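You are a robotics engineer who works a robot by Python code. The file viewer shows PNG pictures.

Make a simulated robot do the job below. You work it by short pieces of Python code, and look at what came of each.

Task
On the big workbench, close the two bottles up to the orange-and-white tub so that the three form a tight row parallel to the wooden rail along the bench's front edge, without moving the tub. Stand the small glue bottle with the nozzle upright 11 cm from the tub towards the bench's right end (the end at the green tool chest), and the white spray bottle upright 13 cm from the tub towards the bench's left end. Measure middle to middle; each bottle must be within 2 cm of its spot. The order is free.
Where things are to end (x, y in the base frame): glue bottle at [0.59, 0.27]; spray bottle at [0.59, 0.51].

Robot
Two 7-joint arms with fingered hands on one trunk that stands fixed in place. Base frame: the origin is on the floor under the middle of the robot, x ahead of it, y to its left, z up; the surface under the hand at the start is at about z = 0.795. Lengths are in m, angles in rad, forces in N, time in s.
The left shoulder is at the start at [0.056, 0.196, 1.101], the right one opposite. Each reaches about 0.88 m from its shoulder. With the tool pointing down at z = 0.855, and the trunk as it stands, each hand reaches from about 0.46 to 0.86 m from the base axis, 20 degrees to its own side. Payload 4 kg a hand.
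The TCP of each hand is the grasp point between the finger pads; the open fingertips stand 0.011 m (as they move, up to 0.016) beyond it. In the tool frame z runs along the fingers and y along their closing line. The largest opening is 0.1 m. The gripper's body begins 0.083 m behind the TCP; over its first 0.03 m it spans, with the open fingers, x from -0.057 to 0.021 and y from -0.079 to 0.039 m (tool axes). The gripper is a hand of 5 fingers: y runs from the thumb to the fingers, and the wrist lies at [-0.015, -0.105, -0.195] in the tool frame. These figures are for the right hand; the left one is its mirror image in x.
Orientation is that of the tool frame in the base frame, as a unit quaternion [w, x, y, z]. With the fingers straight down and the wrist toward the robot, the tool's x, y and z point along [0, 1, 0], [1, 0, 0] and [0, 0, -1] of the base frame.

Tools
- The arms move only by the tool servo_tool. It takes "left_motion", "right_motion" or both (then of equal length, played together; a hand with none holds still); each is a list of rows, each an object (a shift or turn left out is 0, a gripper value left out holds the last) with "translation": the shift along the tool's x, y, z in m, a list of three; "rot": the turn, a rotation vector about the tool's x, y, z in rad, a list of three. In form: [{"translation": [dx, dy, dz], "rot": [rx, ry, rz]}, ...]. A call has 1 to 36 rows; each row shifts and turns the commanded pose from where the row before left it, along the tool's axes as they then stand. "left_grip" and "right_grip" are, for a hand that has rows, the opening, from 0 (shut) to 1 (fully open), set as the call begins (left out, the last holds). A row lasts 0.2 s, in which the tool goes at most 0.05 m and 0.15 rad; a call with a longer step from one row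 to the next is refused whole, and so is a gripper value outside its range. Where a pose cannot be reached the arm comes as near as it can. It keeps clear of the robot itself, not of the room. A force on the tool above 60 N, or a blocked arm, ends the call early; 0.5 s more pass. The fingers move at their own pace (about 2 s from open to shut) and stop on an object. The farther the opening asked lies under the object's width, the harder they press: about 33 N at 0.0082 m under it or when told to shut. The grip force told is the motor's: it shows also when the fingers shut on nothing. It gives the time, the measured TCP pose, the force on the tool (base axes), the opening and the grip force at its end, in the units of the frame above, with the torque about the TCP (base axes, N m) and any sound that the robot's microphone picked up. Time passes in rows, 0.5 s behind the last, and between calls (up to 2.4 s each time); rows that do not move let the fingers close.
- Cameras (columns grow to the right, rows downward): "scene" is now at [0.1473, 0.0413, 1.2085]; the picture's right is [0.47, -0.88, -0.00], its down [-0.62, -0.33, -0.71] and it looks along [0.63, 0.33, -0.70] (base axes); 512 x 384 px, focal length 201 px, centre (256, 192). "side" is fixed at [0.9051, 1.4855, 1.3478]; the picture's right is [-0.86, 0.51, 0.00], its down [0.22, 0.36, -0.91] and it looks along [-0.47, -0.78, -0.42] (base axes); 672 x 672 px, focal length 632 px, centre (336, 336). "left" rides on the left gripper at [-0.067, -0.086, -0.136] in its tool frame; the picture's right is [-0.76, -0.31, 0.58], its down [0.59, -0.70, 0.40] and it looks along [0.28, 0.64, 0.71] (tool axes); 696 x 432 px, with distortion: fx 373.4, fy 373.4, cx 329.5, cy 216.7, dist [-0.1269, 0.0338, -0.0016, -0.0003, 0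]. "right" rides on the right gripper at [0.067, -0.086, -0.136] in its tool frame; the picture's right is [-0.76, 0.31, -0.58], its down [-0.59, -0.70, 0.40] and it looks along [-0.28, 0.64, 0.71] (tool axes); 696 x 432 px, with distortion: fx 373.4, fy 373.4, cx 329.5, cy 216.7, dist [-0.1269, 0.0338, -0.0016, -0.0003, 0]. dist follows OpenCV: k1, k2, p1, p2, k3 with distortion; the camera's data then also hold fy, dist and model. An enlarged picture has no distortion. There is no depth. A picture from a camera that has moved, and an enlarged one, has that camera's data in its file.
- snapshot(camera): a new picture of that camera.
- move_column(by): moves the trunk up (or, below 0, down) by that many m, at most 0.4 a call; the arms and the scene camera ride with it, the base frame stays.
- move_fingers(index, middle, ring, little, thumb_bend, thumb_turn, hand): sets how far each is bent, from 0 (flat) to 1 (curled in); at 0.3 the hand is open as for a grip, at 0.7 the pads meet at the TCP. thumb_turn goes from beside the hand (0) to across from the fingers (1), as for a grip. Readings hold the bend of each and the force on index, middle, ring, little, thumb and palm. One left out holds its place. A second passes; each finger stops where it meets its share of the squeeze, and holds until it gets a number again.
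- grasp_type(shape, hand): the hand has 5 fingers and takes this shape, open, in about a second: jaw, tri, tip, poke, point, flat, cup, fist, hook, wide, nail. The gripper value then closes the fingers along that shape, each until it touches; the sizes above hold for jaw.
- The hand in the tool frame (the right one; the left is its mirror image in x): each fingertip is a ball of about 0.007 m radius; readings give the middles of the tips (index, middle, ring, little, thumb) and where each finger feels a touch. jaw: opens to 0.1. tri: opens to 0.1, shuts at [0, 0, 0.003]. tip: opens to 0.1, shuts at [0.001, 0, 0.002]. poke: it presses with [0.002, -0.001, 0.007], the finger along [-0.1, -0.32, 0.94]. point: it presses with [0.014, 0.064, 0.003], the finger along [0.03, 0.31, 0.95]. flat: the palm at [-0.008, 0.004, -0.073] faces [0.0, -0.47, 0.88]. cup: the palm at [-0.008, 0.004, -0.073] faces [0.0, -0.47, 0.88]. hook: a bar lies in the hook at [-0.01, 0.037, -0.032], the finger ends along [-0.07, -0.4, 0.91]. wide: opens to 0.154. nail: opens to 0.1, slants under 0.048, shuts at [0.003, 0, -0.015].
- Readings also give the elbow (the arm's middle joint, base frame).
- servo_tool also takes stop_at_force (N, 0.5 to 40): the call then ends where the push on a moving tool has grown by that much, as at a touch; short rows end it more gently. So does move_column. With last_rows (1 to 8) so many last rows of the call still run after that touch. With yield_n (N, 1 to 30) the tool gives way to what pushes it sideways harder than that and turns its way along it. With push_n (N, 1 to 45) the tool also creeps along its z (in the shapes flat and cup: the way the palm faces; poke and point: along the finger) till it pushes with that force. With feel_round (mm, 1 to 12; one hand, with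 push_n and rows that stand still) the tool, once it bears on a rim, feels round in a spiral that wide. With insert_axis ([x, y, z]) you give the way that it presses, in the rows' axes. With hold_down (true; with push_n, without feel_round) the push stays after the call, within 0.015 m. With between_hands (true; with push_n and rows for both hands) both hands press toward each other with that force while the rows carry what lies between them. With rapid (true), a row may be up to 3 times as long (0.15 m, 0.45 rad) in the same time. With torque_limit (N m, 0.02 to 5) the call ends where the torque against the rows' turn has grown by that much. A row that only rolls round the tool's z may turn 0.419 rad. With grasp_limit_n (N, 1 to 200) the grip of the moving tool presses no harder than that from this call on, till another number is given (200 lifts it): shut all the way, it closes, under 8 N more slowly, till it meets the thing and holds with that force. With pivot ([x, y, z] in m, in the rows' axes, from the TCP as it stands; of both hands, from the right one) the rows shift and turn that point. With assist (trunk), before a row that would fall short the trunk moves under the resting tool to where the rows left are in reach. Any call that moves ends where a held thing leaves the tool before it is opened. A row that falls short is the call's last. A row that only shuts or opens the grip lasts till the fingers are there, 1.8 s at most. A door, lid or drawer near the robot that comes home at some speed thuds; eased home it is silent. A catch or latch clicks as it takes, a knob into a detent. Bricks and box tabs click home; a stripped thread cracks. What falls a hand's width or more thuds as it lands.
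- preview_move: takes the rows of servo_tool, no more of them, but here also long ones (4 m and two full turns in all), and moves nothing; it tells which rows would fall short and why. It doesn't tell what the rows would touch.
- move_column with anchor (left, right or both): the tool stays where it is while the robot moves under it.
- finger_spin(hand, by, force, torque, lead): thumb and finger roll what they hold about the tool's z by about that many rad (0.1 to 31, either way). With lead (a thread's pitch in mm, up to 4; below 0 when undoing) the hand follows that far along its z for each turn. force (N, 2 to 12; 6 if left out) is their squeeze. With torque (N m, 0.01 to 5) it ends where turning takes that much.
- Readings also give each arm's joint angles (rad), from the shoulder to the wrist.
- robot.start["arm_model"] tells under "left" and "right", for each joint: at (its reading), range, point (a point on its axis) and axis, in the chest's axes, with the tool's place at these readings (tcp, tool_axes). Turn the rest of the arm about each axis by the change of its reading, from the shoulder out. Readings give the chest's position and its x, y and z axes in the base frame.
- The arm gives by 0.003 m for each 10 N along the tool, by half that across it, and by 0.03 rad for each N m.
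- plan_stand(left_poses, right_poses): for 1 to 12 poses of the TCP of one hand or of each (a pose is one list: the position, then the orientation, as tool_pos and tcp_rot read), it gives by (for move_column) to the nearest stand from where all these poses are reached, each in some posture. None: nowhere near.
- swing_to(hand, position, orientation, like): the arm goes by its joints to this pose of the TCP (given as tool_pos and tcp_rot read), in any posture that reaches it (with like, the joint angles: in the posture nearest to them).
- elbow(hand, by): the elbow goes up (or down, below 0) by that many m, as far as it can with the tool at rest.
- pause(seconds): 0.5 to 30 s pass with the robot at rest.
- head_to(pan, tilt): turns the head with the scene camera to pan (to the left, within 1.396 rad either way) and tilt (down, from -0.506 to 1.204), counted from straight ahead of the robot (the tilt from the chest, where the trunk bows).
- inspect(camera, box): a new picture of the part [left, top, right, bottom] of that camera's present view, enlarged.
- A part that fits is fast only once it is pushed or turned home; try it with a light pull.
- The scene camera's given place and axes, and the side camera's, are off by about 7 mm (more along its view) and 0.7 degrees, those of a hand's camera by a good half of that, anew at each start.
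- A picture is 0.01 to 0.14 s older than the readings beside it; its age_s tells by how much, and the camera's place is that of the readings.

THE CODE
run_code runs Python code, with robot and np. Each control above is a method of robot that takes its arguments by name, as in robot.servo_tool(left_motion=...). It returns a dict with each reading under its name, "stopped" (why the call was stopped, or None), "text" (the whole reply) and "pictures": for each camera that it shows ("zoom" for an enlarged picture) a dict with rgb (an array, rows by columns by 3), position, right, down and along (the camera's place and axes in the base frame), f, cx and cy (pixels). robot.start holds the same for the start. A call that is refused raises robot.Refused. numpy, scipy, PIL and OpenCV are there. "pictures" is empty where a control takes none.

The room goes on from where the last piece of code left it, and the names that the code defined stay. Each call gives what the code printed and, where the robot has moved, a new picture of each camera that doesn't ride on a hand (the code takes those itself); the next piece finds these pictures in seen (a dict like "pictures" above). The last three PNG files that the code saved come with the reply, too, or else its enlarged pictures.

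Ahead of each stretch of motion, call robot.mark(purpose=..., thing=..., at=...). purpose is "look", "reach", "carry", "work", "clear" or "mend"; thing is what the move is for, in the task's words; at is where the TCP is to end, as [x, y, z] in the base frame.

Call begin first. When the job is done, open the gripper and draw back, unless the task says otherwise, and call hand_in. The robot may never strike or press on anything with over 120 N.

Request:
begin()

```text
The code runs in /workdir/runs/start0.
clock: 0.0
left_tool_pos: [0.4547, 0.4293, 1.1428]
left_tcp_rot: [0.0, 0.707, 0.707, 0.0]
left_wrist_force: [-0.4, -0.4, 0.0]
left_wrist_torque: [0.0, -0.02, 0.02]
left_grip_width: 0.0998
left_grasp_force: 0.1
left_shape: jaw
left_bend: [0.3, 0.3, 0.3, 0.3, 0.3, 0.98]
left_finger forces: [0.0, 0.1, 0.0, 0.0, 0.1, 0.1]
left_fingertips: [[-0.0053, 0.0558, 0.0004], [0.0112, 0.0569, 0.004], [0.0286, 0.0576, 0.0], [0.0429, 0.0529, -0.0212], [0.0, -0.0581, 0.0029]]
left_joint angles: [1.278, 1.222, -0.222, 1.831, 1.34, -1.941, 0.344]
left_elbow: [0.1825, 0.5171, 1.0782]
right_tool_pos: [0.6236, 0.0351, 1.0962]
right_tcp_rot: [-0.002, 0.707, 0.707, -0.001]
right_wrist_force: [-0.7, -0.7, 0.0]
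right_wrist_torque: [-0.02, 0.0, 0.02]
right_grip_width: 0.0999
right_grasp_force: 0.0
right_shape: jaw
right_bend: [0.3, 0.3, 0.3, 0.3, 0.3, 0.98]
right_finger forces: [0.1, 0.1, 0.0, 0.0, 0.0, 0.0]
right_fingertips: [[0.0056, 0.0555, -0.0004], [-0.0111, 0.0568, 0.0038], [-0.0283, 0.0568, 0.0], [-0.0428, 0.0529, -0.0206], [-0.0006, -0.0581, 0.0037]]
right_joint angles: [1.63, 0.091, -0.862, 1.4, 0.712, -1.909, 0.885]
right_elbow: [0.4034, -0.2055, 1.0977]
trunk travel left (down, up): [-0.3, 0.447]
chest position: [0.0361, 0.0004, 1.1035]
chest axes: [[0.9925, -0.0003, -0.1223], [0.0002, 1.0, -0.0002], [0.1223, 0.0001, 0.9925]]
head pan, tilt: [0.49, 0.778]
at 0 s; pictures: scene, side
```

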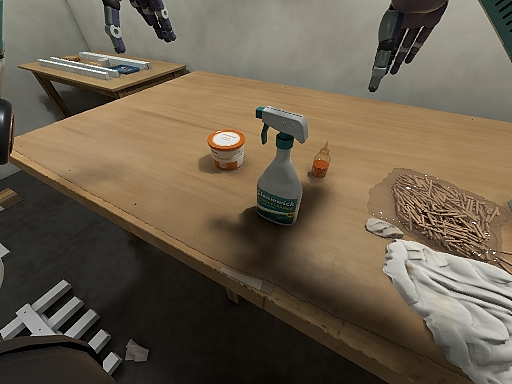

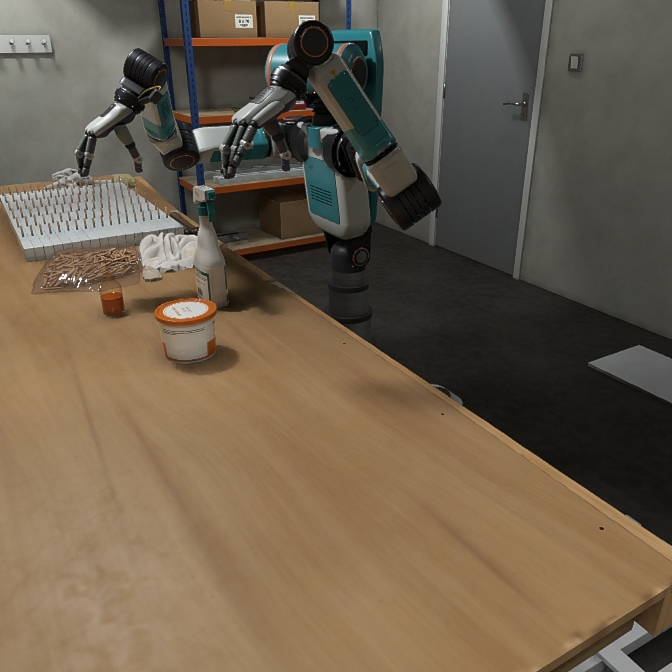

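```python
import numpy as np, cv2
from PIL import Image
print(robot.start.keys())
for k,v in robot.start['pictures'].items():
    print(k, {a:b for a,b in v.items() if a!='rgb'})
print(robot.start['arm_model'])
z1=robot.inspect(camera='scene', box=[190,90,350,240])
z2=robot.inspect(camera='side', box=[80,170,280,380])
for z in (z1,z2):
    v=z['pictures']['zoom']; print({a:b for a,b in v.items() if a!='rgb'}, v['rgb'].shape)
Image.fromarray(z1['pictures']['zoom']['rgb']).save('z1.png')
Image.fromarray(z2['pictures']['zoom']['rgb']).save('z2.png')
```

```text
dict_keys(['stopped', 'text', 'clock', 'left_tool_pos', 'left_tcp_rot', 'left_wrist_force', 'left_wrist_torque', 'left_grip_width', 'left_grasp_force', 'left_shape', 'left_bend', 'left_finger forces', 'left_fingertips', 'left_joint angles', 'left_elbow', 'right_tool_pos', 'right_tcp_rot', 'right_wrist_force', 'right_wrist_torque', 'right_grip_width', 'right_grasp_force', 'right_shape', 'right_bend', 'right_finger forces', 'right_fingertips', 'right_joint angles', 'right_elbow', 'trunk travel left (down, up)', 'chest position', 'chest axes', 'head pan, tilt', 'pictures', 'arm_model'])
scene {'position': array([0.1473, 0.0413, 1.2085]), 'right': array([ 4.702e-01, -8.826e-01, -1.000e-04]), 'down': array([-0.62  , -0.3303, -0.7117]), 'along': array([ 0.6281,  0.3346, -0.7025]), 'f': 201.4, 'cx': 256.0, 'cy': 192.0, 'age_s': 0.048}
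right {'position': array([0.5364, 0.1016, 1.232 ]), 'right': array([ 0.3078, -0.7572,  0.5762]), 'down': array([-0.7025, -0.5892, -0.399 ]), 'along': array([ 0.6417, -0.282 , -0.7133]), 'f': 373.4, 'cx': 329.5, 'cy': 216.7, 'fy': 373.4, 'dist': array([-0.1269,  0.0338, -0.0016, -0.0003,  0.    ]), 'model': 'radial', 'age_s': 0.028}
left {'position': array([0.3676, 0.3624, 1.2805]), 'right': array([-0.3078, -0.7552, -0.5787]), 'down': array([-0.7019,  0.5908, -0.3979]), 'along': array([ 0.6424,  0.2837, -0.7119]), 'f': 373.4, 'cx': 329.5, 'cy': 216.7, 'fy': 373.4, 'dist': array([-0.1269,  0.0338, -0.0016, -0.0003,  0.    ]), 'model': 'radial', 'age_s': 0.016}
side {'position': array([0.9051, 1.4855, 1.3478]), 'right': array([-0.8581,  0.5135,  0.    ]), 'down': array([ 0.2151,  0.3595, -0.908 ]), 'along': array([-0.4663, -0.7792, -0.4189]), 'f': 632.4, 'cx': 336.0, 'cy': 336.0, 'age_s': 0.09}
{'left': {'at': [1.27688, 1.22138, -0.22201, 1.83085, 1.34041, -1.94081, 0.34383], 'range': [[-1.15192, 2.96706], [-0.40143, 2.56563], [-2.56563, 2.56563], [0.03491, 2.51327], [-2.86234, 2.86234], [-2.00713, 2.00713], [-3.00197, 3.00197]], 'point': [[0.0195, 0.125, 0.0003], [0.0195, 0.196, 0.0003], [0.0532, 0.2927, -0.0099], [0.1466, 0.5162, -0.0071], [0.1984, 0.5113, 0.0851], [0.2802, 0.4436, 0.2725], [0.3185, 0.4436, 0.2329]], 'axis': [[0.0, -1.0, -0.0002], [0.2893, -0.0002, 0.9573], [-0.3277, -0.9396, 0.0989], [0.8137, -0.3339, -0.4759], [-0.3798, 0.3145, -0.87], [-0.2426, -0.9414, -0.2344], [-0.695, 0.0001, 0.719]], 'slides': [False, False, False, False, False, False, False], 'tcp': [0.4085, 0.4286, 0.0919], 'tool_axes': [[0.0002, 1.0, 0.0001], [0.9925, -0.0003, 0.1223], [0.1223, 0.0001, -0.9925]]}, 'right': {'at': [1.63031, 0.09128, -0.86307, 1.4001, 0.71157, -1.90939, 0.88523],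 'range': [[-1.15192, 2.96706], [-0.40143, 2.56563], [-2.56563, 2.56563], [0.03491, 2.51327], [-2.86234, 2.86234], [-2.00713, 2.00713], [-3.00197, 3.00197]], 'point': [[0.0195, -0.1254, 0.0002], [0.0195, -0.1964, 0.0002], [0.1218, -0.2058, 0.0064], [0.3616, -0.2046, 0.0405], [0.4114, -0.1373, 0.1052], [0.4541, 0.02, 0.2461], [0.4924, 0.02, 0.2065]], 'axis': [[0.0, -1.0, -0.0002], [0.0598, 0.0002, -0.9982], [0.9941, -0.0911, 0.0596], [-0.1046, -0.6475, 0.7548], [0.1987, 0.7301, 0.6538], [0.5571, -0.633, 0.5375], [0.6946, 0.0004, -0.7194]], 'slides': [False, False, False, False, False, False, False], 'tcp': [0.5823, 0.0351, 0.0654], 'tool_axes': [[-0.0004, 1.0, 0.0002], [0.9926, 0.0004, 0.1218], [0.1218, 0.0002, -0.9926]]}}
{'position': array([0.1473, 0.0413, 1.2085]), 'right': array([ 4.702e-01, -8.826e-01, -1.000e-04]), 'down': array([-0.62  , -0.3303, -0.7117]), 'along': array([ 0.6281,  0.3346, -0.7025]), 'f': 515.6, 'cx': 220.2, 'cy': 261.1, 'age_s': 0.048} (384, 512, 3)
{'position': array([0.9051, 1.4855, 1.3478]), 'right': array([-0.8581,  0.5135,  0.    ]), 'down': array([ 0.2151,  0.3595, -0.908 ]), 'along': array([-0.4663, -0.7792, -0.4189]), 'f': 2023.6, 'cx': 835.2, 'cy': 531.2, 'age_s': 0.09} (672, 672, 3)
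at 0 s; pictures: z1.png, z2.png
```

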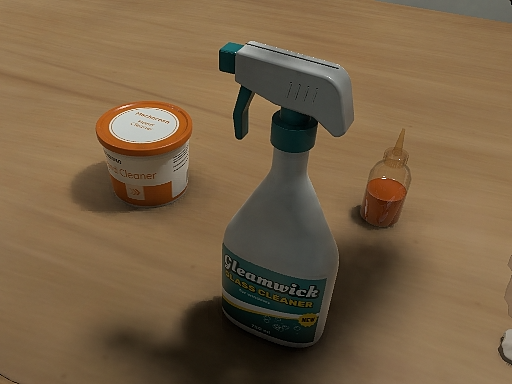

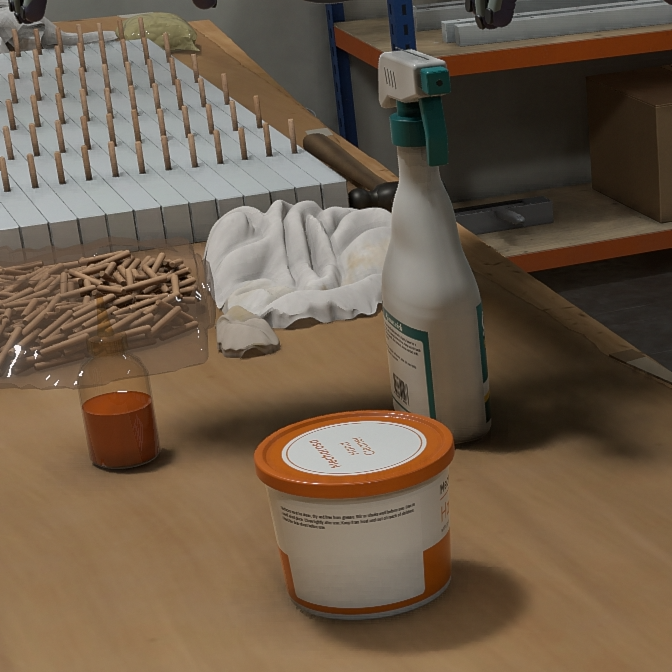

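```python
sl=robot.snapshot(camera='left')['pictures']['left']; sr=robot.snapshot(camera='right')['pictures']['right']
Image.fromarray(sl['rgb']).save('l.png'); Image.fromarray(sr['rgb']).save('r.png')
z3=robot.inspect(camera='scene', box=[240,95,345,235])['pictures']['zoom']
print({a:b for a,b in z3.items() if a!='rgb'})
Image.fromarray(z3['rgb']).resize((1024,768),Image.LANCZOS).save('z3.png')
```

```text
{'position': array([0.1473, 0.0413, 1.2085]), 'right': array([ 4.702e-01, -8.826e-01, -1.000e-04]), 'down': array([-0.62  , -0.3303, -0.7117]), 'along': array([ 0.6281,  0.3346, -0.7025]), 'f': 552.5, 'cx': 155.9, 'cy': 266.1, 'age_s': 0.048}
at 0 s; pictures: l.png, r.png, z3.png
```

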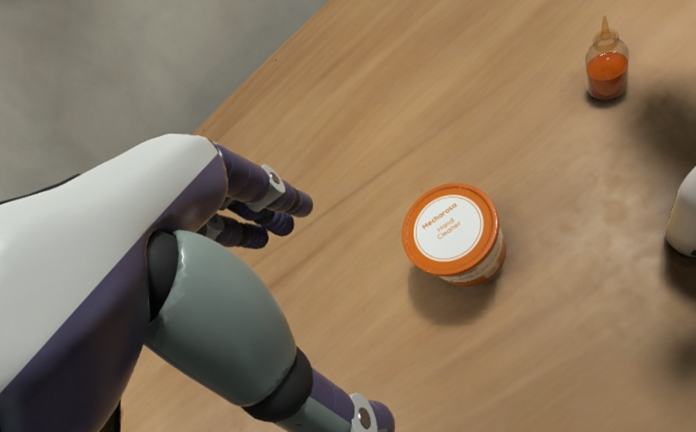

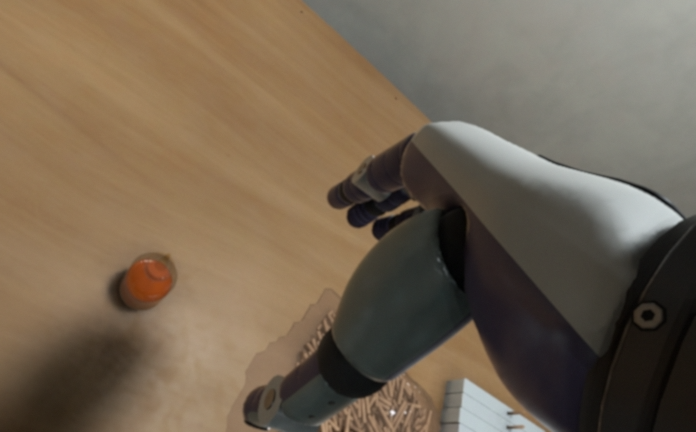

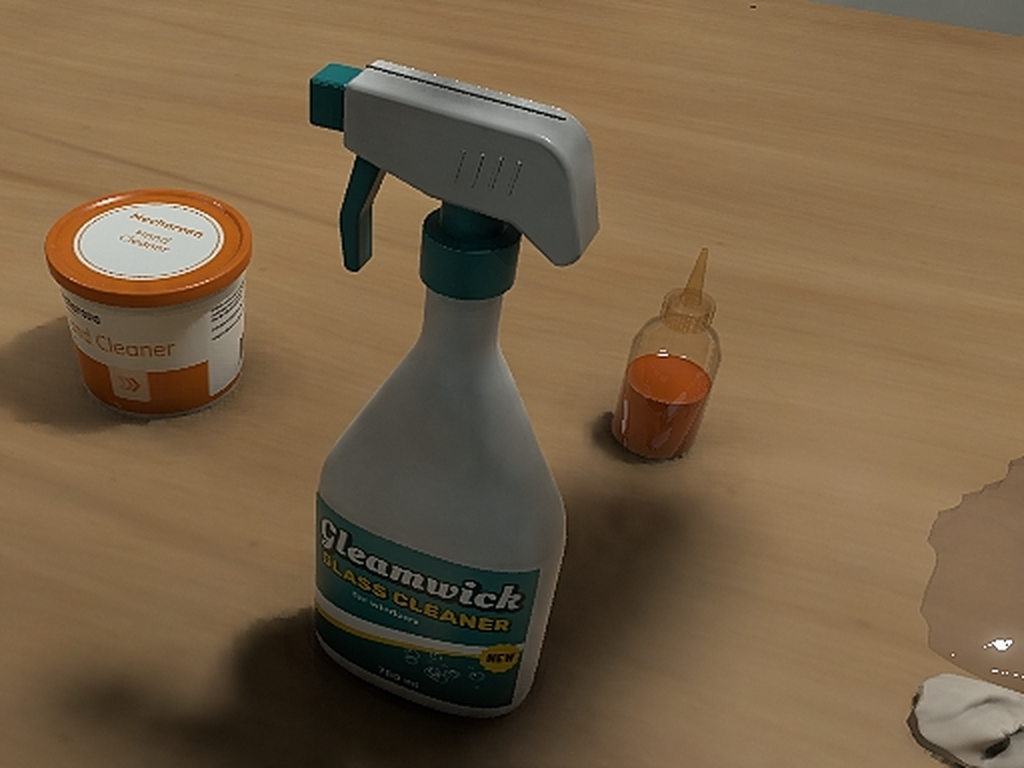

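```python
def ray(c,u,v):
    if 'dist' in c and c['dist'] is not None:
        K=np.array([[c['f'],0,c['cx']],[0,c.get('fy',c['f']),c['cy']],[0,0,1.]])
        x,y=cv2.undistortPoints(np.array([[[u,v]]],float),K,np.array(c['dist'],float)).ravel()
    else:
        x=(u-c['cx'])/c['f']; y=(v-c['cy'])/c['f']
    d=x*np.array(c['right'])+y*np.array(c['down'])+np.array(c['along'])
    return np.array(c['position']),d/np.linalg.norm(d)
def onz(c,u,v,z):
    p,d=ray(c,u,v); return p+d*(z-p[2])/d[2]
def tri(*obs):
    A=np.zeros((3,3));b=np.zeros(3);R=[ray(*o) for o in obs]
    for p,d in R:
        M=np.eye(3)-np.outer(d,d);A+=M;b+=M@p
    X=np.linalg.solve(A,b)
    return X.round(4),[round(float(np.linalg.norm(np.cross(X-p,d))),4) for p,d in R]
def proj(c,P):
    q=np.atleast_2d(P)-np.array(c['position'])
    X=np.c_[q@c['right'],q@c['down'],q@c['along']]
    if 'dist' in c and c['dist'] is not None:
        K=np.array([[c['f'],0,c['cx']],[0,c.get('fy',c['f']),c['cy']],[0,0,1.]])
        return cv2.projectPoints(X,np.zeros(3),np.zeros(3),K,np.array(c['dist'],float))[0].reshape(-1,2)
    return np.c_[c['cx']+c['f']*X[:,0]/X[:,2],c['cy']+c['f']*X[:,1]/X[:,2]]
Z1=z1['pictures']['zoom'];Z2=z2['pictures']['zoom']
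print('tub lid',tri((Z1,144,125),(Z2,354,447),(sl,448,228)))
print('glue tip',tri((Z1,403.5,128),(sl,605,16),(sr,168,257)))
print('glue tip2',tri((Z1,403.5,128),(sl,605,16),(sr,168,257),(Z2,102,297)))
print('glue liquid',tri((Z1,386,190),(sl,607,66),(Z2,117,403)))
print('nozzle',tri((z3,310/2+8,98/2),(Z2,436,81)))
print('collar',tri((z3,470/2,255/2),(Z2,412,128)))
za=robot.inspect(camera='side', box=[175,180,245,315])['pictures']['zoom']
zb=robot.inspect(camera='side', box=[85,255,145,325])['pictures']['zoom']
zc=robot.inspect(camera='left', box=[560,0,696,120])['pictures']['zoom']
for n,z in (('za',za),('zb',zb),('zc',zc)):
    Image.fromarray(z['rgb']).save(n+'.png'); print({a:b for a,b in z.items() if a!='rgb'})
```

```text
tub lid (array([0.5865, 0.385 , 0.8928]), [0.0063, 0.007, 0.0038])
glue tip (array([0.6717, 0.1007, 0.921 ]), [0.0026, 0.0044, 0.0047])
glue tip2 (array([0.666 , 0.1023, 0.9225]), [0.005, 0.007, 0.0043, 0.0099])
glue liquid (array([0.6657, 0.1049, 0.844 ]), [0.0059, 0.0062, 0.007])
nozzle (array([0.4457, 0.198 , 1.0605]), [0.0042, 0.0042])
collar (array([0.4475, 0.1465, 1.0189]), [0.0044, 0.0044])
{'position': array([0.9051, 1.4855, 1.3478]), 'right': array([-0.8581,  0.5135,  0.    ]), 'down': array([ 0.2151,  0.3595, -0.908 ]), 'along': array([-0.4663, -0.7792, -0.4189]), 'f': 3147.8, 'cx': 963.2, 'cy': 776.5, 'age_s': 0.09}
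{'position': array([0.9051, 1.4855, 1.3478]), 'right': array([-0.8581,  0.5135,  0.    ]), 'down': array([ 0.2151,  0.3595, -0.908 ]), 'along': array([-0.4663, -0.7792, -0.4189]), 'f': 6070.7, 'cx': 2457.6, 'cy': 777.6, 'age_s': 0.09}
{'position': array([0.3676, 0.3624, 1.2805]), 'right': array([-0.3078, -0.7552, -0.5787]), 'down': array([-0.7019,  0.5908, -0.3979]), 'along': array([ 0.6424,  0.2837, -0.7119]), 'f': 1141.1, 'cx': -591.1, 'cy': 745.8, 'age_s': 0.016}
at 0 s; pictures: za.png, zb.png, zc.png
```

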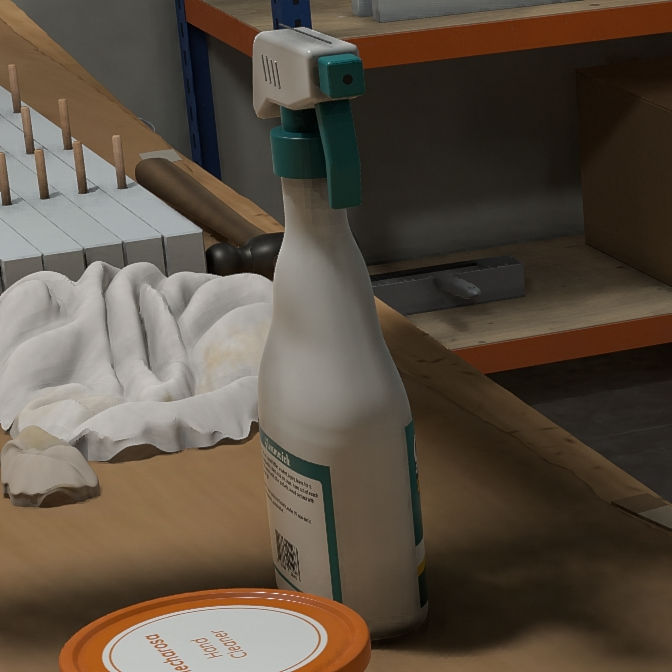

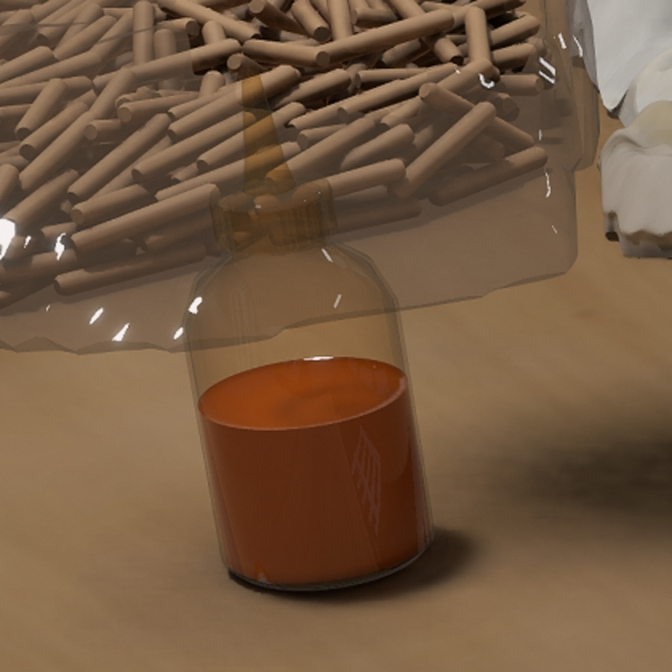

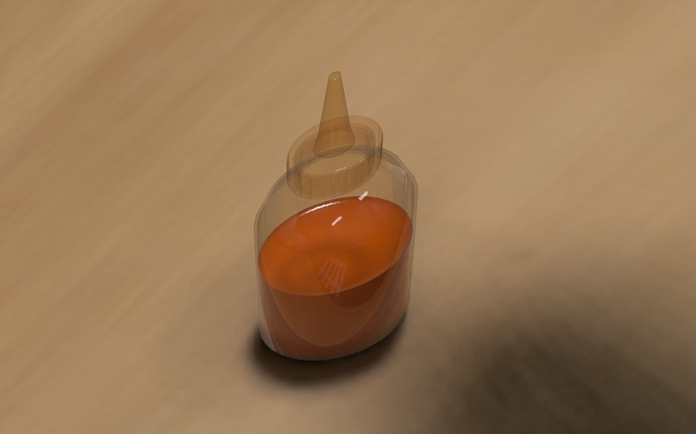

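```python
from scipy.spatial.transform import Rotation as Rot
def Rq(q): return Rot.from_quat([q[1],q[2],q[3],q[0]]).as_matrix()
def tips(s,h): return np.array(s[h+'_tool_pos'])+np.array(s[h+'_fingertips'])@Rq(s[h+'_tcp_rot']).T
S0=robot.start
TL,TR=tips(S0,'left'),tips(S0,'right')
def zoom(cam,box): return robot.inspect(camera=cam,box=box)['pictures']['zoom']
def overlay(z,P,rad=0.007,scale=1):
    im=cv2.resize(z['rgb'],None,fx=scale,fy=scale,interpolation=cv2.INTER_CUBIC).copy()
    for p in np.atleast_2d(P):
        u,v=proj(z,p)[0]; d=(p-z['position'])@z['along']
        if d>0 and abs(u)<5000 and abs(v)<5000:
            cv2.circle(im,(int(round(u*scale)),int(round(v*scale))),max(2,int(rad*z['f']/d*scale)),(0,255,0),1)
    return im
q1=zoom('scene',[95,0,185,68]); q2=zoom('scene',[350,30,440,98])
q3=zoom('side',[60,105,160,205]); q4=zoom('side',[205,105,305,205])
P=np.r_[TL,TR]
Image.fromarray(np.hstack([overlay(q1,P,scale=1.5),overlay(q2,P,scale=1.5)])).save('a.png')
Image.fromarray(np.hstack([overlay(q3,P),overlay(q4,P)])).save('b.png')
Image.fromarray(np.hstack([overlay(sl,TL),overlay(sr,TR)])).save('c.png')
for q in (q1,q2,q3,q4): print(proj(q,P).round(1).tolist())
```

```text
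[[439.3, 223.8], [410.5, 232.2], [373.4, 214.5], [314.0, 138.4], [145.4, 289.0], [1602.0, 395.7], [1647.5, 414.1], [1705.8, 408.6], [1784.1, 347.6], [1585.7, 502.8]]
[[-1000.7, 54.4], [-1029.5, 62.8], [-1066.6, 45.1], [-1126.0, -31.0], [-1294.6, 119.6], [162.0, 226.3], [207.5, 244.7], [265.8, 239.2], [344.1, 178.2], [145.7, 333.4]]
[[1055.0, 467.9], [1075.7, 493.0], [1097.5, 488.6], [1130.6, 409.5], [1462.0, 439.9], [112.4, 472.1], [100.2, 477.5], [87.8, 456.9], [80.6, 383.5], [473.5, 446.9]]
[[80.6, 467.9], [101.3, 493.0], [123.1, 488.6], [156.2, 409.5], [487.6, 439.9], [-862.0, 472.1], [-874.2, 477.5], [-886.6, 456.9], [-893.8, 383.5], [-500.9, 446.9]]
at 0 s; pictures: a.png, b.png, c.png
```

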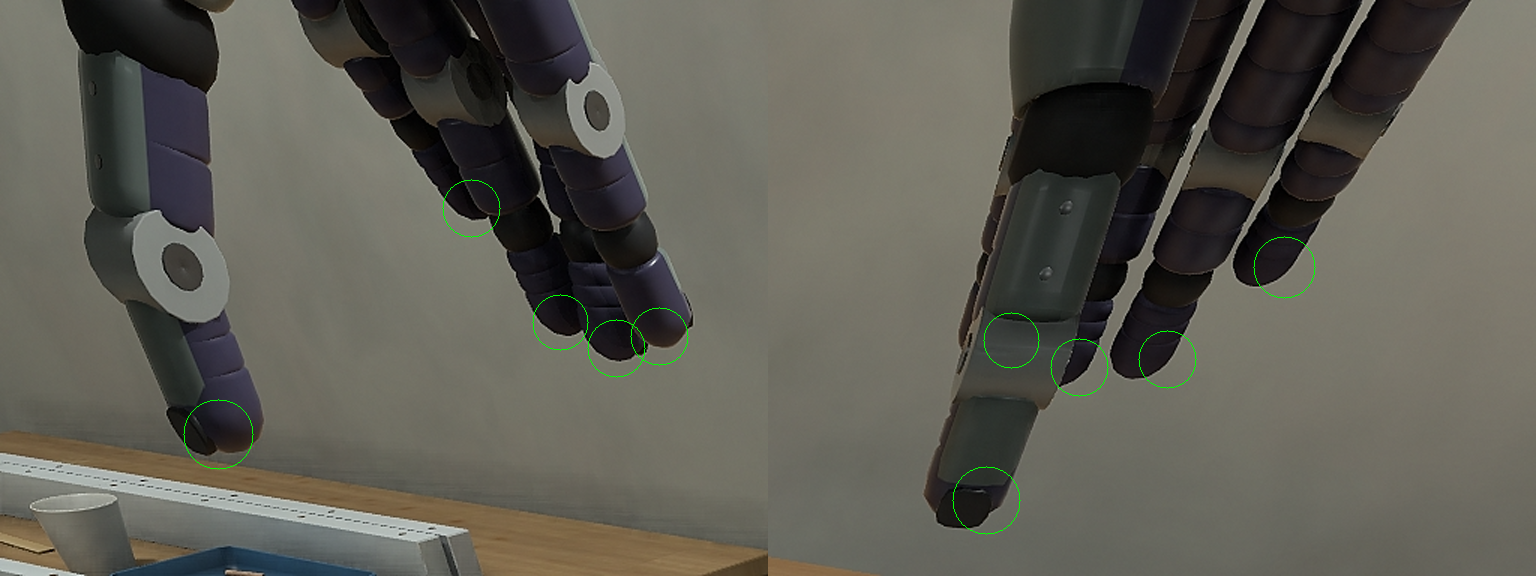

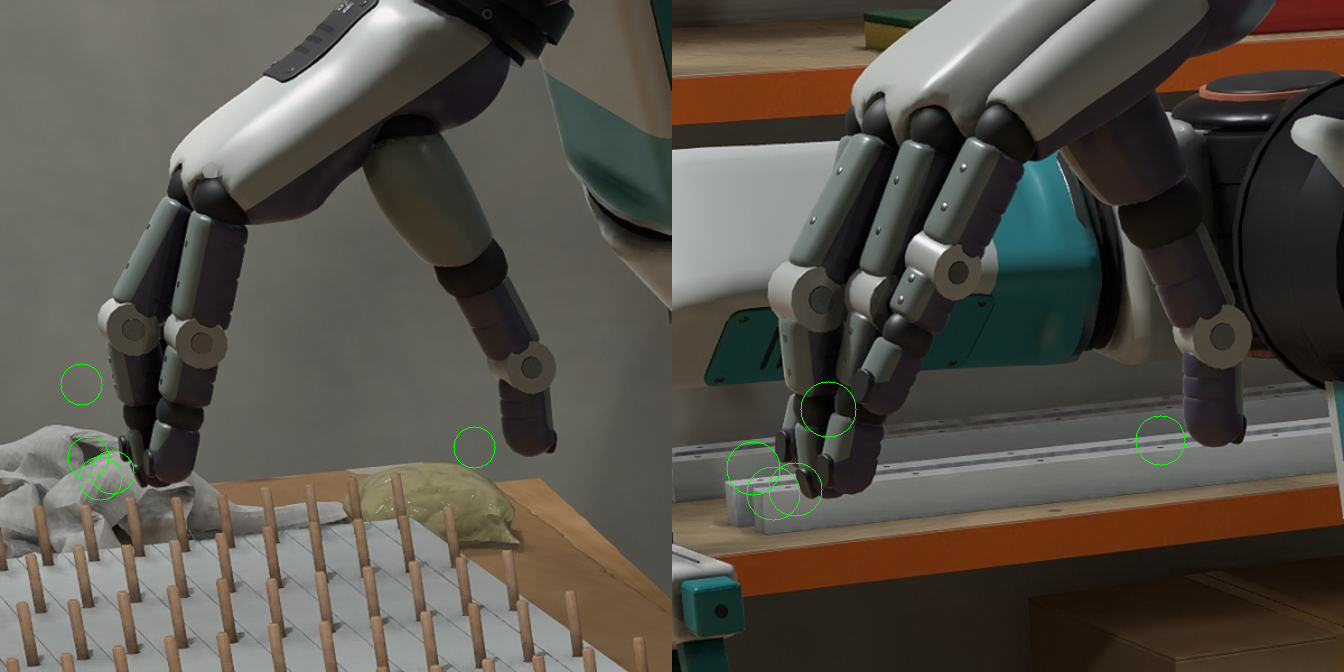

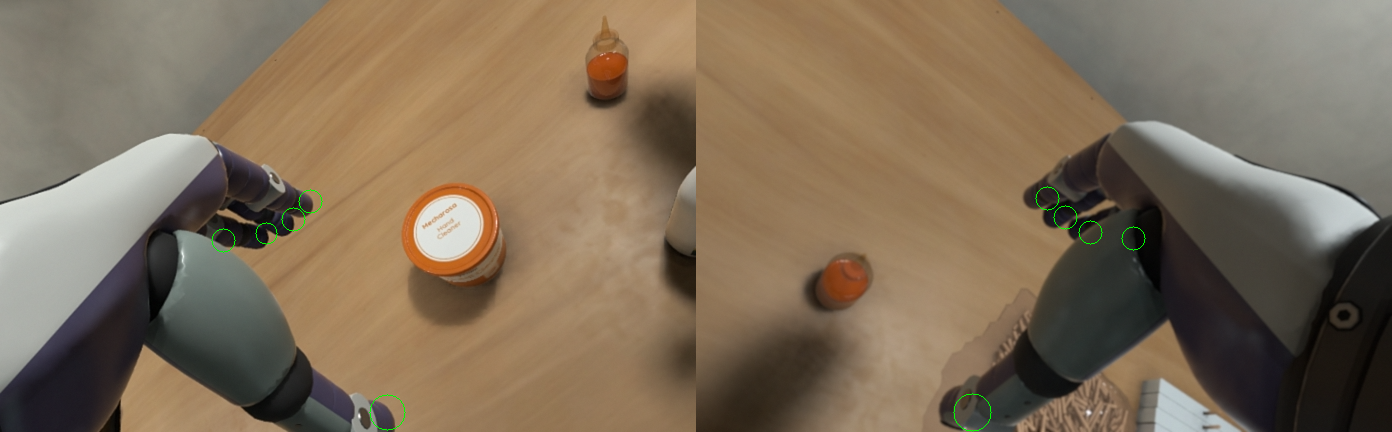

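```python
h1=zoom('left',[230,160,330,260]); h2=zoom('right',[310,160,410,260])
Image.fromarray(np.hstack([overlay(h1,TL),overlay(h2,TR)])).save('a.png')
h3=zoom('left',[390,170,520,300]); h4=zoom('right',[105,240,195,320])
Image.fromarray(np.hstack([h3['rgb'],h4['rgb']])).save('b.png')
h5=zoom('scene',[195,122,260,172]); h6=zoom('scene',[290,135,354,183])
Image.fromarray(np.hstack([cv2.resize(h5['rgb'],None,fx=1.5,fy=1.5),cv2.resize(h6['rgb'],None,fx=1.5,fy=1.5)])).save('c.png')
print(h1['rgb'].shape,h3['rgb'].shape)
```

```text
(434, 696, 3) (434, 696, 3)
at 0 s; pictures: a.png, b.png, c.png
```

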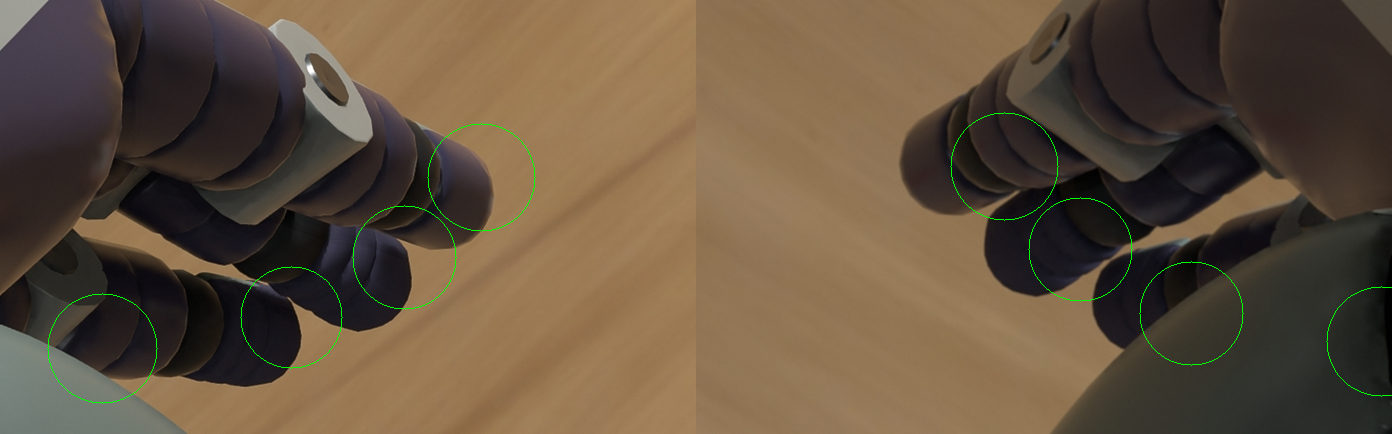

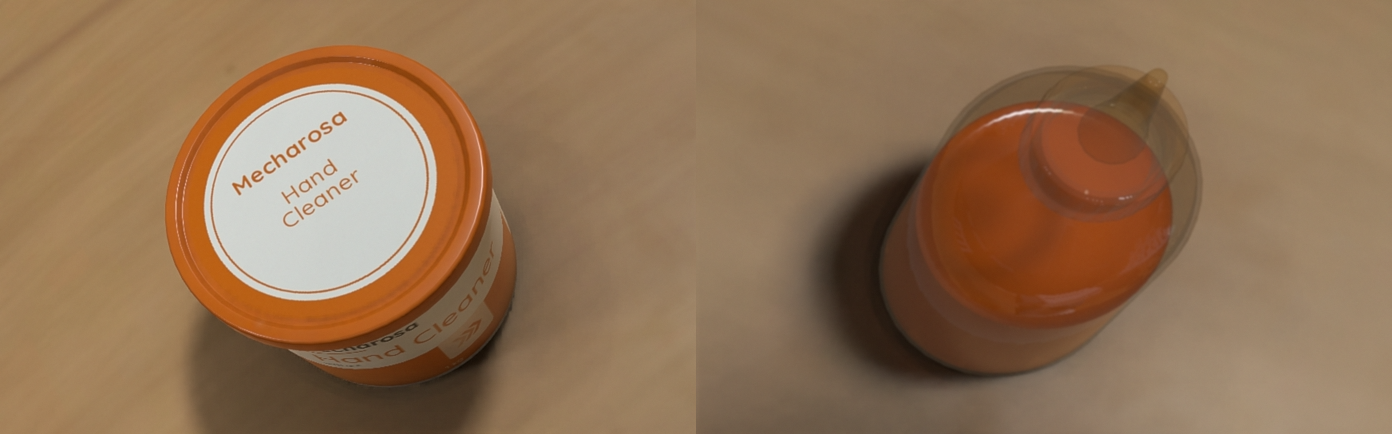

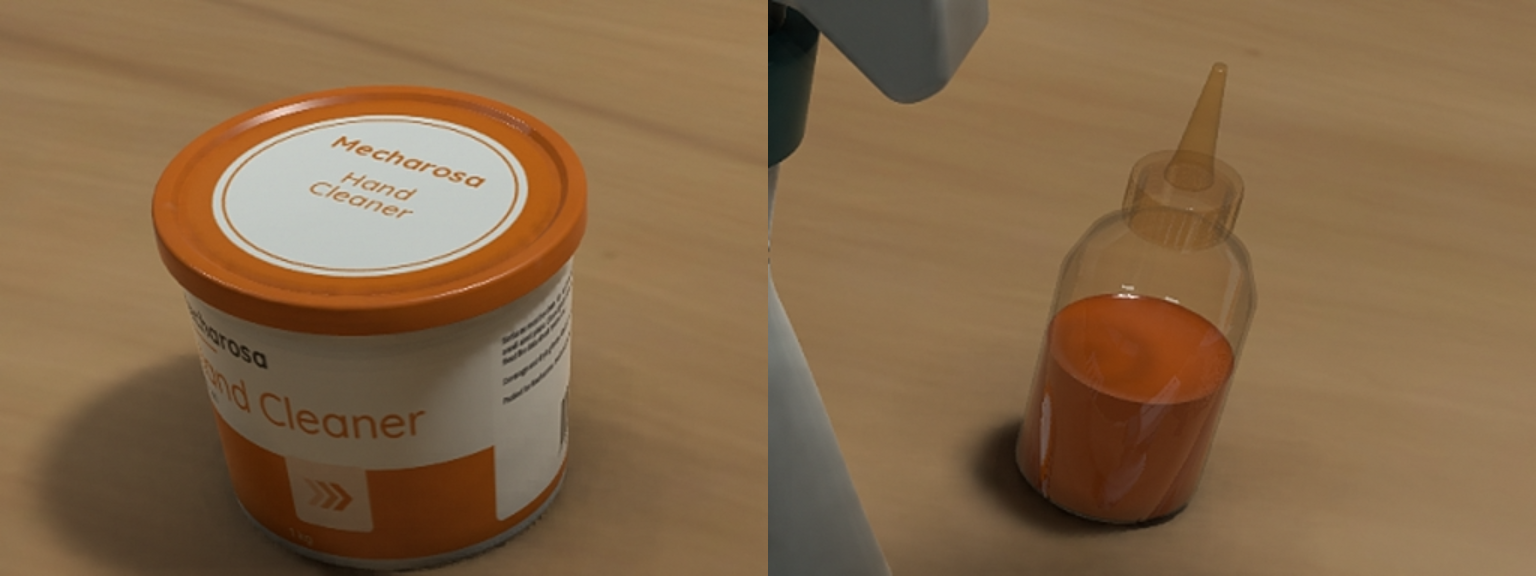

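```python
from scipy.optimize import least_squares
CAMS=['scene','side','left','right']
def corr(c,p):
    B=np.c_[c['right'],c['down'],c['along']]
    B2=B@Rot.from_rotvec(p[3:6]).as_matrix()
    d=dict(c); d['position']=np.array(c['position'])+B@p[:3]; d['right'],d['down'],d['along']=B2.T
    return d
known=[('scene',q1,226/1.5,421/1.5,TL[4]),('scene',q1,660/1.5,318/1.5,TL[0]),('scene',q1,616/1.5,333/1.5,TL[1]),('scene',q1,560/1.5,309/1.5,TL[2]),
('scene',q2,(961-768)/1.5,492/1.5,TR[4]),('scene',q2,(1139-768)/1.5,351/1.5,TR[2]),('scene',q2,(1261-768)/1.5,260/1.5,TR[3]),
('side',q3,526,433,TR[4]),('side',q3,172,461,TR[0]),('side',q4,1211-672,421,TL[4]),('side',q4,853-672,470,TL[2]),
('left',h1,438,194,TL[0]),('left',h1,359,279,TL[1]),('left',h1,249,335,TL[2]),
('right',h2,955-696,160,TR[0]),('right',h2,1037-696,244,TR[1]),('right',h2,1145-696,302,TR[2])]
feat={'lid':[('scene',h5,371/1.5,192/1.5),('side',Z2,354,446.5),('left',h3,321,191)],
'gtip':[('scene',h6,(1220-768)/1.5,66/1.5),('side',zb,250,76),('left',zc,335,74),('right',h4,1158-696,75)],
'gcap':[('scene',h6,(1189-768)/1.5,176/1.5),('left',zc,335,143),('right',h4,1113-696,133),('side',zb,270,193)],
'gliq':[('scene',h6,(1141-768)/1.5,348/1.5),('side',zb,303,393),('left',zc,336,246),('right',h4,1048-696,213)],
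'collar':[('scene',z3,470/2,255/2),('side',za,303,152)]}
names=list(feat)
X0=np.array([tri(*[o[1:] for o in feat[n]])[0] for n in names])
def res(x):
    cp={c:x[6*i:6*i+6] for i,c in enumerate(CAMS)}; X=x[24:].reshape(-1,3); r=[]
    for c in CAMS:
        s=1 if c in('scene','side') else 0.6
        r+=list(cp[c][:3]/(np.array([.004,.004,.007])*s))+list(cp[c][3:]/(0.008*s))
    def e(c,z,u,v,P,sig):
        p,d=ray(corr(z,cp[c]),u,v); return list(np.cross(P-p,d)/sig)
    for c,z,u,v,P in known: r+=e(c,z,u,v,P,0.0015)
    for n,P in zip(names,X):
        for c,z,u,v in feat[n]: r+=e(c,z,u,v,P,0.0007 if n!='collar' else 0.002)
    r+=list((X[1,:2]-X[2,:2])/0.0005)+list((X[1,:2]-X[3,:2])/0.0005)
    return np.array(r)
sol=least_squares(res,np.r_[np.zeros(24),X0.ravel()])
CP={c:sol.x[6*i:6*i+6] for i,c in enumerate(CAMS)}
for c in CAMS: print(c,CP[c].round(4))
for n,P in zip(names,sol.x[24:].reshape(-1,3)): print(n,P.round(4))
print(sol.cost, np.abs(sol.fun).max())
C=lambda cam,z: corr(z,CP[cam])
print('nozzle',tri((C('scene',z3),311/2,100/2),(C('side',za),347,78)))
print('head top front',tri((C('scene',z3),372/2,66/2),(C('side',za),336,43)))
print('head top rear',tri((C('scene',z3),566/2,118/2),(C('side',za),294,31)))
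print('trigger end',tri((C('scene',z3),354/2,268/2),(C('side',za),346,207)))
```

```text
scene [-0.0003  0.003  -0.0058 -0.0067  0.0041  0.0007]
side [-0.0005  0.0028 -0.0014 -0.0021 -0.0114  0.0009]
left [ 0.0042 -0.0014  0.0005  0.0057  0.0051  0.0016]
right [0.0044 0.0008 0.0002 0.0023 0.0046 0.0032]
lid [0.593  0.3796 0.8858]
gtip [0.6764 0.0943 0.9142]
gcap [0.6763 0.0942 0.8849]
gliq [0.6759 0.0941 0.8346]
collar [0.4628 0.1461 1.0111]
17.822234783055467 1.9814448360726862
nozzle (array([0.46  , 0.2058, 1.0542]), [0.0013, 0.0013])
head top front (array([0.4582, 0.1852, 1.0673]), [0.0016, 0.0016])
head top rear (array([0.4562, 0.1215, 1.063 ]), [0.0037, 0.0037])
trigger end (array([0.4598, 0.1884, 0.9953]), [0.0007, 0.0007])
at 0 s; pictures: none, as the robot has not moved
```

```python
def ell(c,a,b,z,yaw=0,n=2,N=80):
    t=np.linspace(0,2*np.pi,N); x=a*np.sign(np.cos(t))*np.abs(np.cos(t))**(2/n); y=b*np.sign(np.sin(t))*np.abs(np.sin(t))**(2/n)
    return np.c_[c[0]+x*np.cos(yaw)-y*np.sin(yaw),c[1]+x*np.sin(yaw)+y*np.cos(yaw),np.full(N,z)]
def draw(cam,z,curves,scale=1):
    im=cv2.resize(z['rgb'],None,fx=scale,fy=scale,interpolation=cv2.INTER_CUBIC).copy(); c=C(cam,z)
    for cu in curves:
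        cv2.polylines(im,[np.round(proj(c,cu)*scale).astype(np.int32)],False,(0,255,0),1,cv2.LINE_AA)
    return im
def hs(*ims):
    H=max(i.shape[0] for i in ims); return np.hstack([np.pad(i,((0,H-i.shape[0]),(0,0),(0,0))) for i in ims])
G=(0.6762,0.0942)
gc=[ell(G,.024,.024,z) for z in (0.795,0.8346,0.86)]+[ell(G,.0135,.0135,0.885)]
Image.fromarray(hs(draw('scene',h6,gc,1.5),draw('side',zb,gc))).save('a.png')
Sp=(0.462,0.147)
sc=[ell(Sp,.031,.051,z,n=2.6) for z in (0.795,0.90)]+[ell(Sp,.018,.018,z) for z in (1.002,1.02)]+[ell((0.46,0.15),.014,.042,z,n=12) for z in (1.04,1.066)]
Image.fromarray(hs(draw('scene',z3,sc,2),draw('side',za,sc))).save('b.png')
k1=zoom('scene',[245,98,317,152]); k2=zoom('side',[183,180,228,225])
Image.fromarray(hs(cv2.resize(k1['rgb'],None,fx=1.5,fy=1.5),k2['rgb'])).save('c.png')
```

```text
at 0 s; pictures: a.png, b.png, c.png
```

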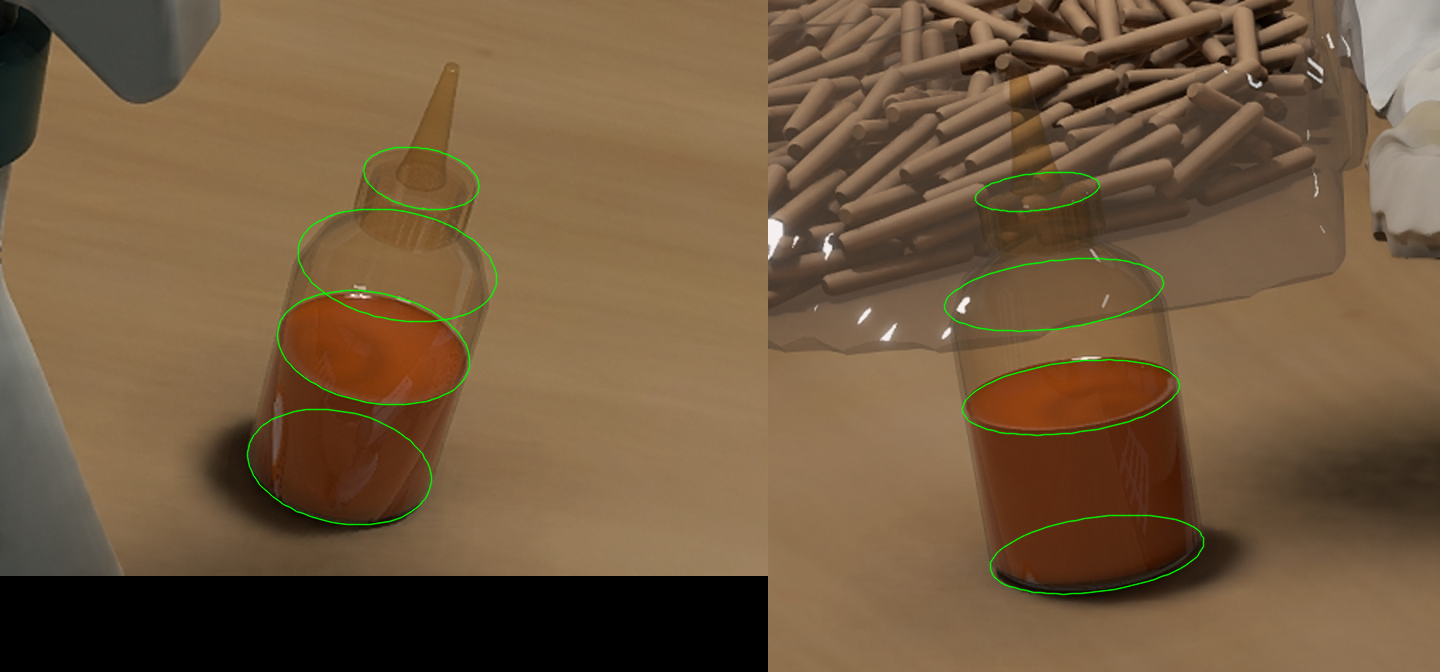

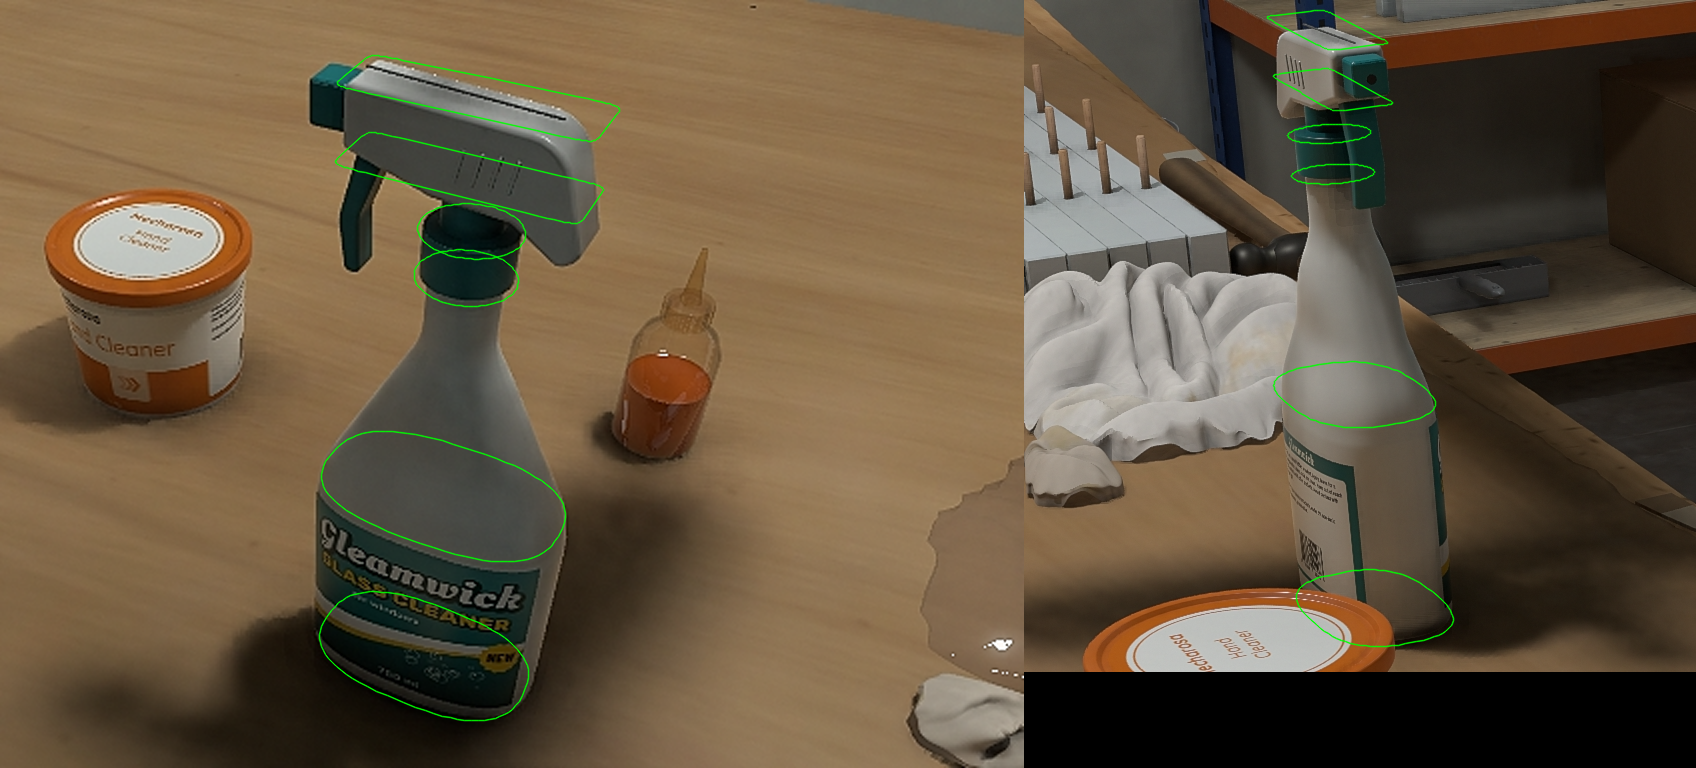

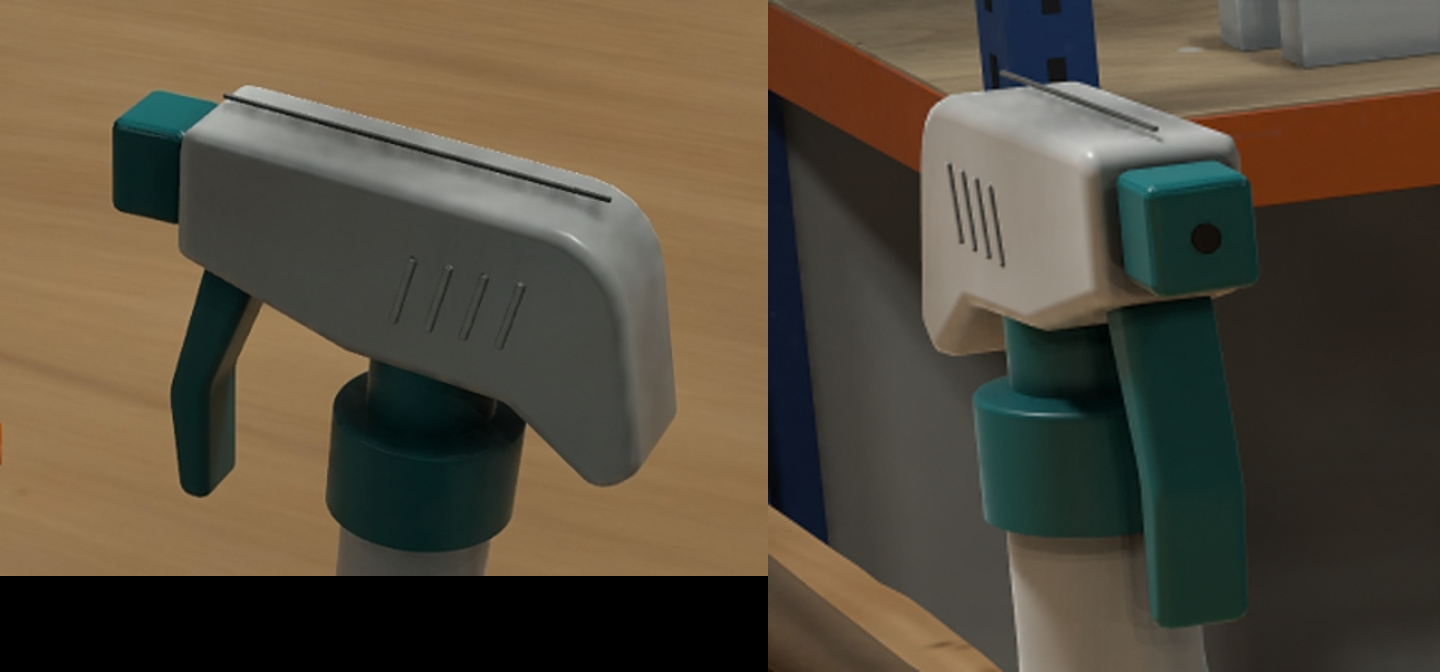

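```python
K1=C('scene',k1);K2=C('side',k2)
a=tri((K1,224/1.5,96/1.5),(K2,1157-768,128));b=tri((K1,610/1.5,200/1.5),(K2,1001-768,73))
print('seam front',a,'rear',b, 'yaw',np.degrees(np.arctan2(*(a[0]-b[0])[:2])))
print('trigger end',tri((K1,205/1.5,480/1.5),(K2,1195-768,621)))
print('collar bottom',tri((K1,421/1.5,503/1.5),(K2,1072-768,518)))
print('collar top',tri((K1,428/1.5,408/1.5),(K2,1060-768,395)))
# near face points, on plane x = const
def onx(c,u,v,x):
    p,d=ray(c,u,v); return (p+d*(x-p[0])/d[0]).round(4)
for n,(u,v) in dict(frontlow=(185,256),fronttop=(188,140),midlow=(350,352),rearlow=(500,400),tail=(603,484),reartop=(575,245)).items(): print(n,onx(K1,u/1.5,v/1.5,0.448))

def q_of(R):
    x,y,z,w=Rot.from_matrix(R).as_quat(); return [w,x,y,z]
RD=np.array([[0,1,0],[1,0,0],[0,0,-1.]]).T
def Rdown(yaw=0,pitch=0,roll=0):
    # yaw about base z; pitch about the tool's x; roll about the tool's y
    return Rot.from_euler('z',yaw).as_matrix()@RD@Rot.from_rotvec([0,roll,0]).as_matrix()@Rot.from_rotvec([pitch,0,0]).as_matrix()
def rows_from(p0,R0,poses):
    rows=[];p,R=np.array(p0,float),R0
    for P,Q in poses:
        rows.append({'translation':(R.T@(np.array(P)-p)).tolist(),'rot':Rot.from_matrix(R.T@Q).as_rotvec().tolist()}); p,R=np.array(P,float),Q
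    return rows
pL,RL=np.array(S0['left_tool_pos']),Rq(S0['left_tcp_rot'])
poses=[((0.46,0.25,1.12),Rdown()),((0.46,0.145,1.09),Rdown()),((0.46,0.145,1.047),Rdown()),((0.46,0.145,1.08),Rdown()),((0.46,0.40,1.08),Rdown()),((0.59,0.51,1.08),Rdown()),((0.59,0.51,1.047),Rdown()),((0.56,0.53,1.14),Rdown())]
r=robot.preview_move(left_motion=rows_from(pL,RL,poses)); print(r['text']); print(r.keys())
```

```text
seam front (array([0.4603, 0.1873, 1.0672]), [0.0005, 0.0005]) rear (array([0.4608, 0.1215, 1.0637]), [0.0005, 0.0005]) yaw -0.43536988426643947
trigger end (array([0.4612, 0.1883, 0.9959]), [0.0001, 0.0001])
collar bottom (array([0.464 , 0.1465, 1.0022]), [0.0006, 0.0006])
collar top (array([0.4643, 0.1474, 1.0207]), [0.0006, 0.0006])
frontlow [0.448  0.1874 1.0456]
fronttop [0.448  0.1874 1.065 ]
midlow [0.448  0.1567 1.036 ]
rearlow [0.448  0.1303 1.0342]
tail [0.448  0.1112 1.0243]
reartop [0.448  0.1221 1.0622]
every row is in reach
left fingertips at the last pose, as now bent (base frame): [[0.614, 0.523, 1.141], [0.616, 0.54, 1.137], [0.617, 0.557, 1.141], [0.612, 0.572, 1.162], [0.501, 0.529, 1.138]]
dict_keys(['stopped', 'text', 'every row is in reach', 'left fingertips at the last pose, as now bent (base frame)', 'pictures'])
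at 0 s; pictures: scene, side
```

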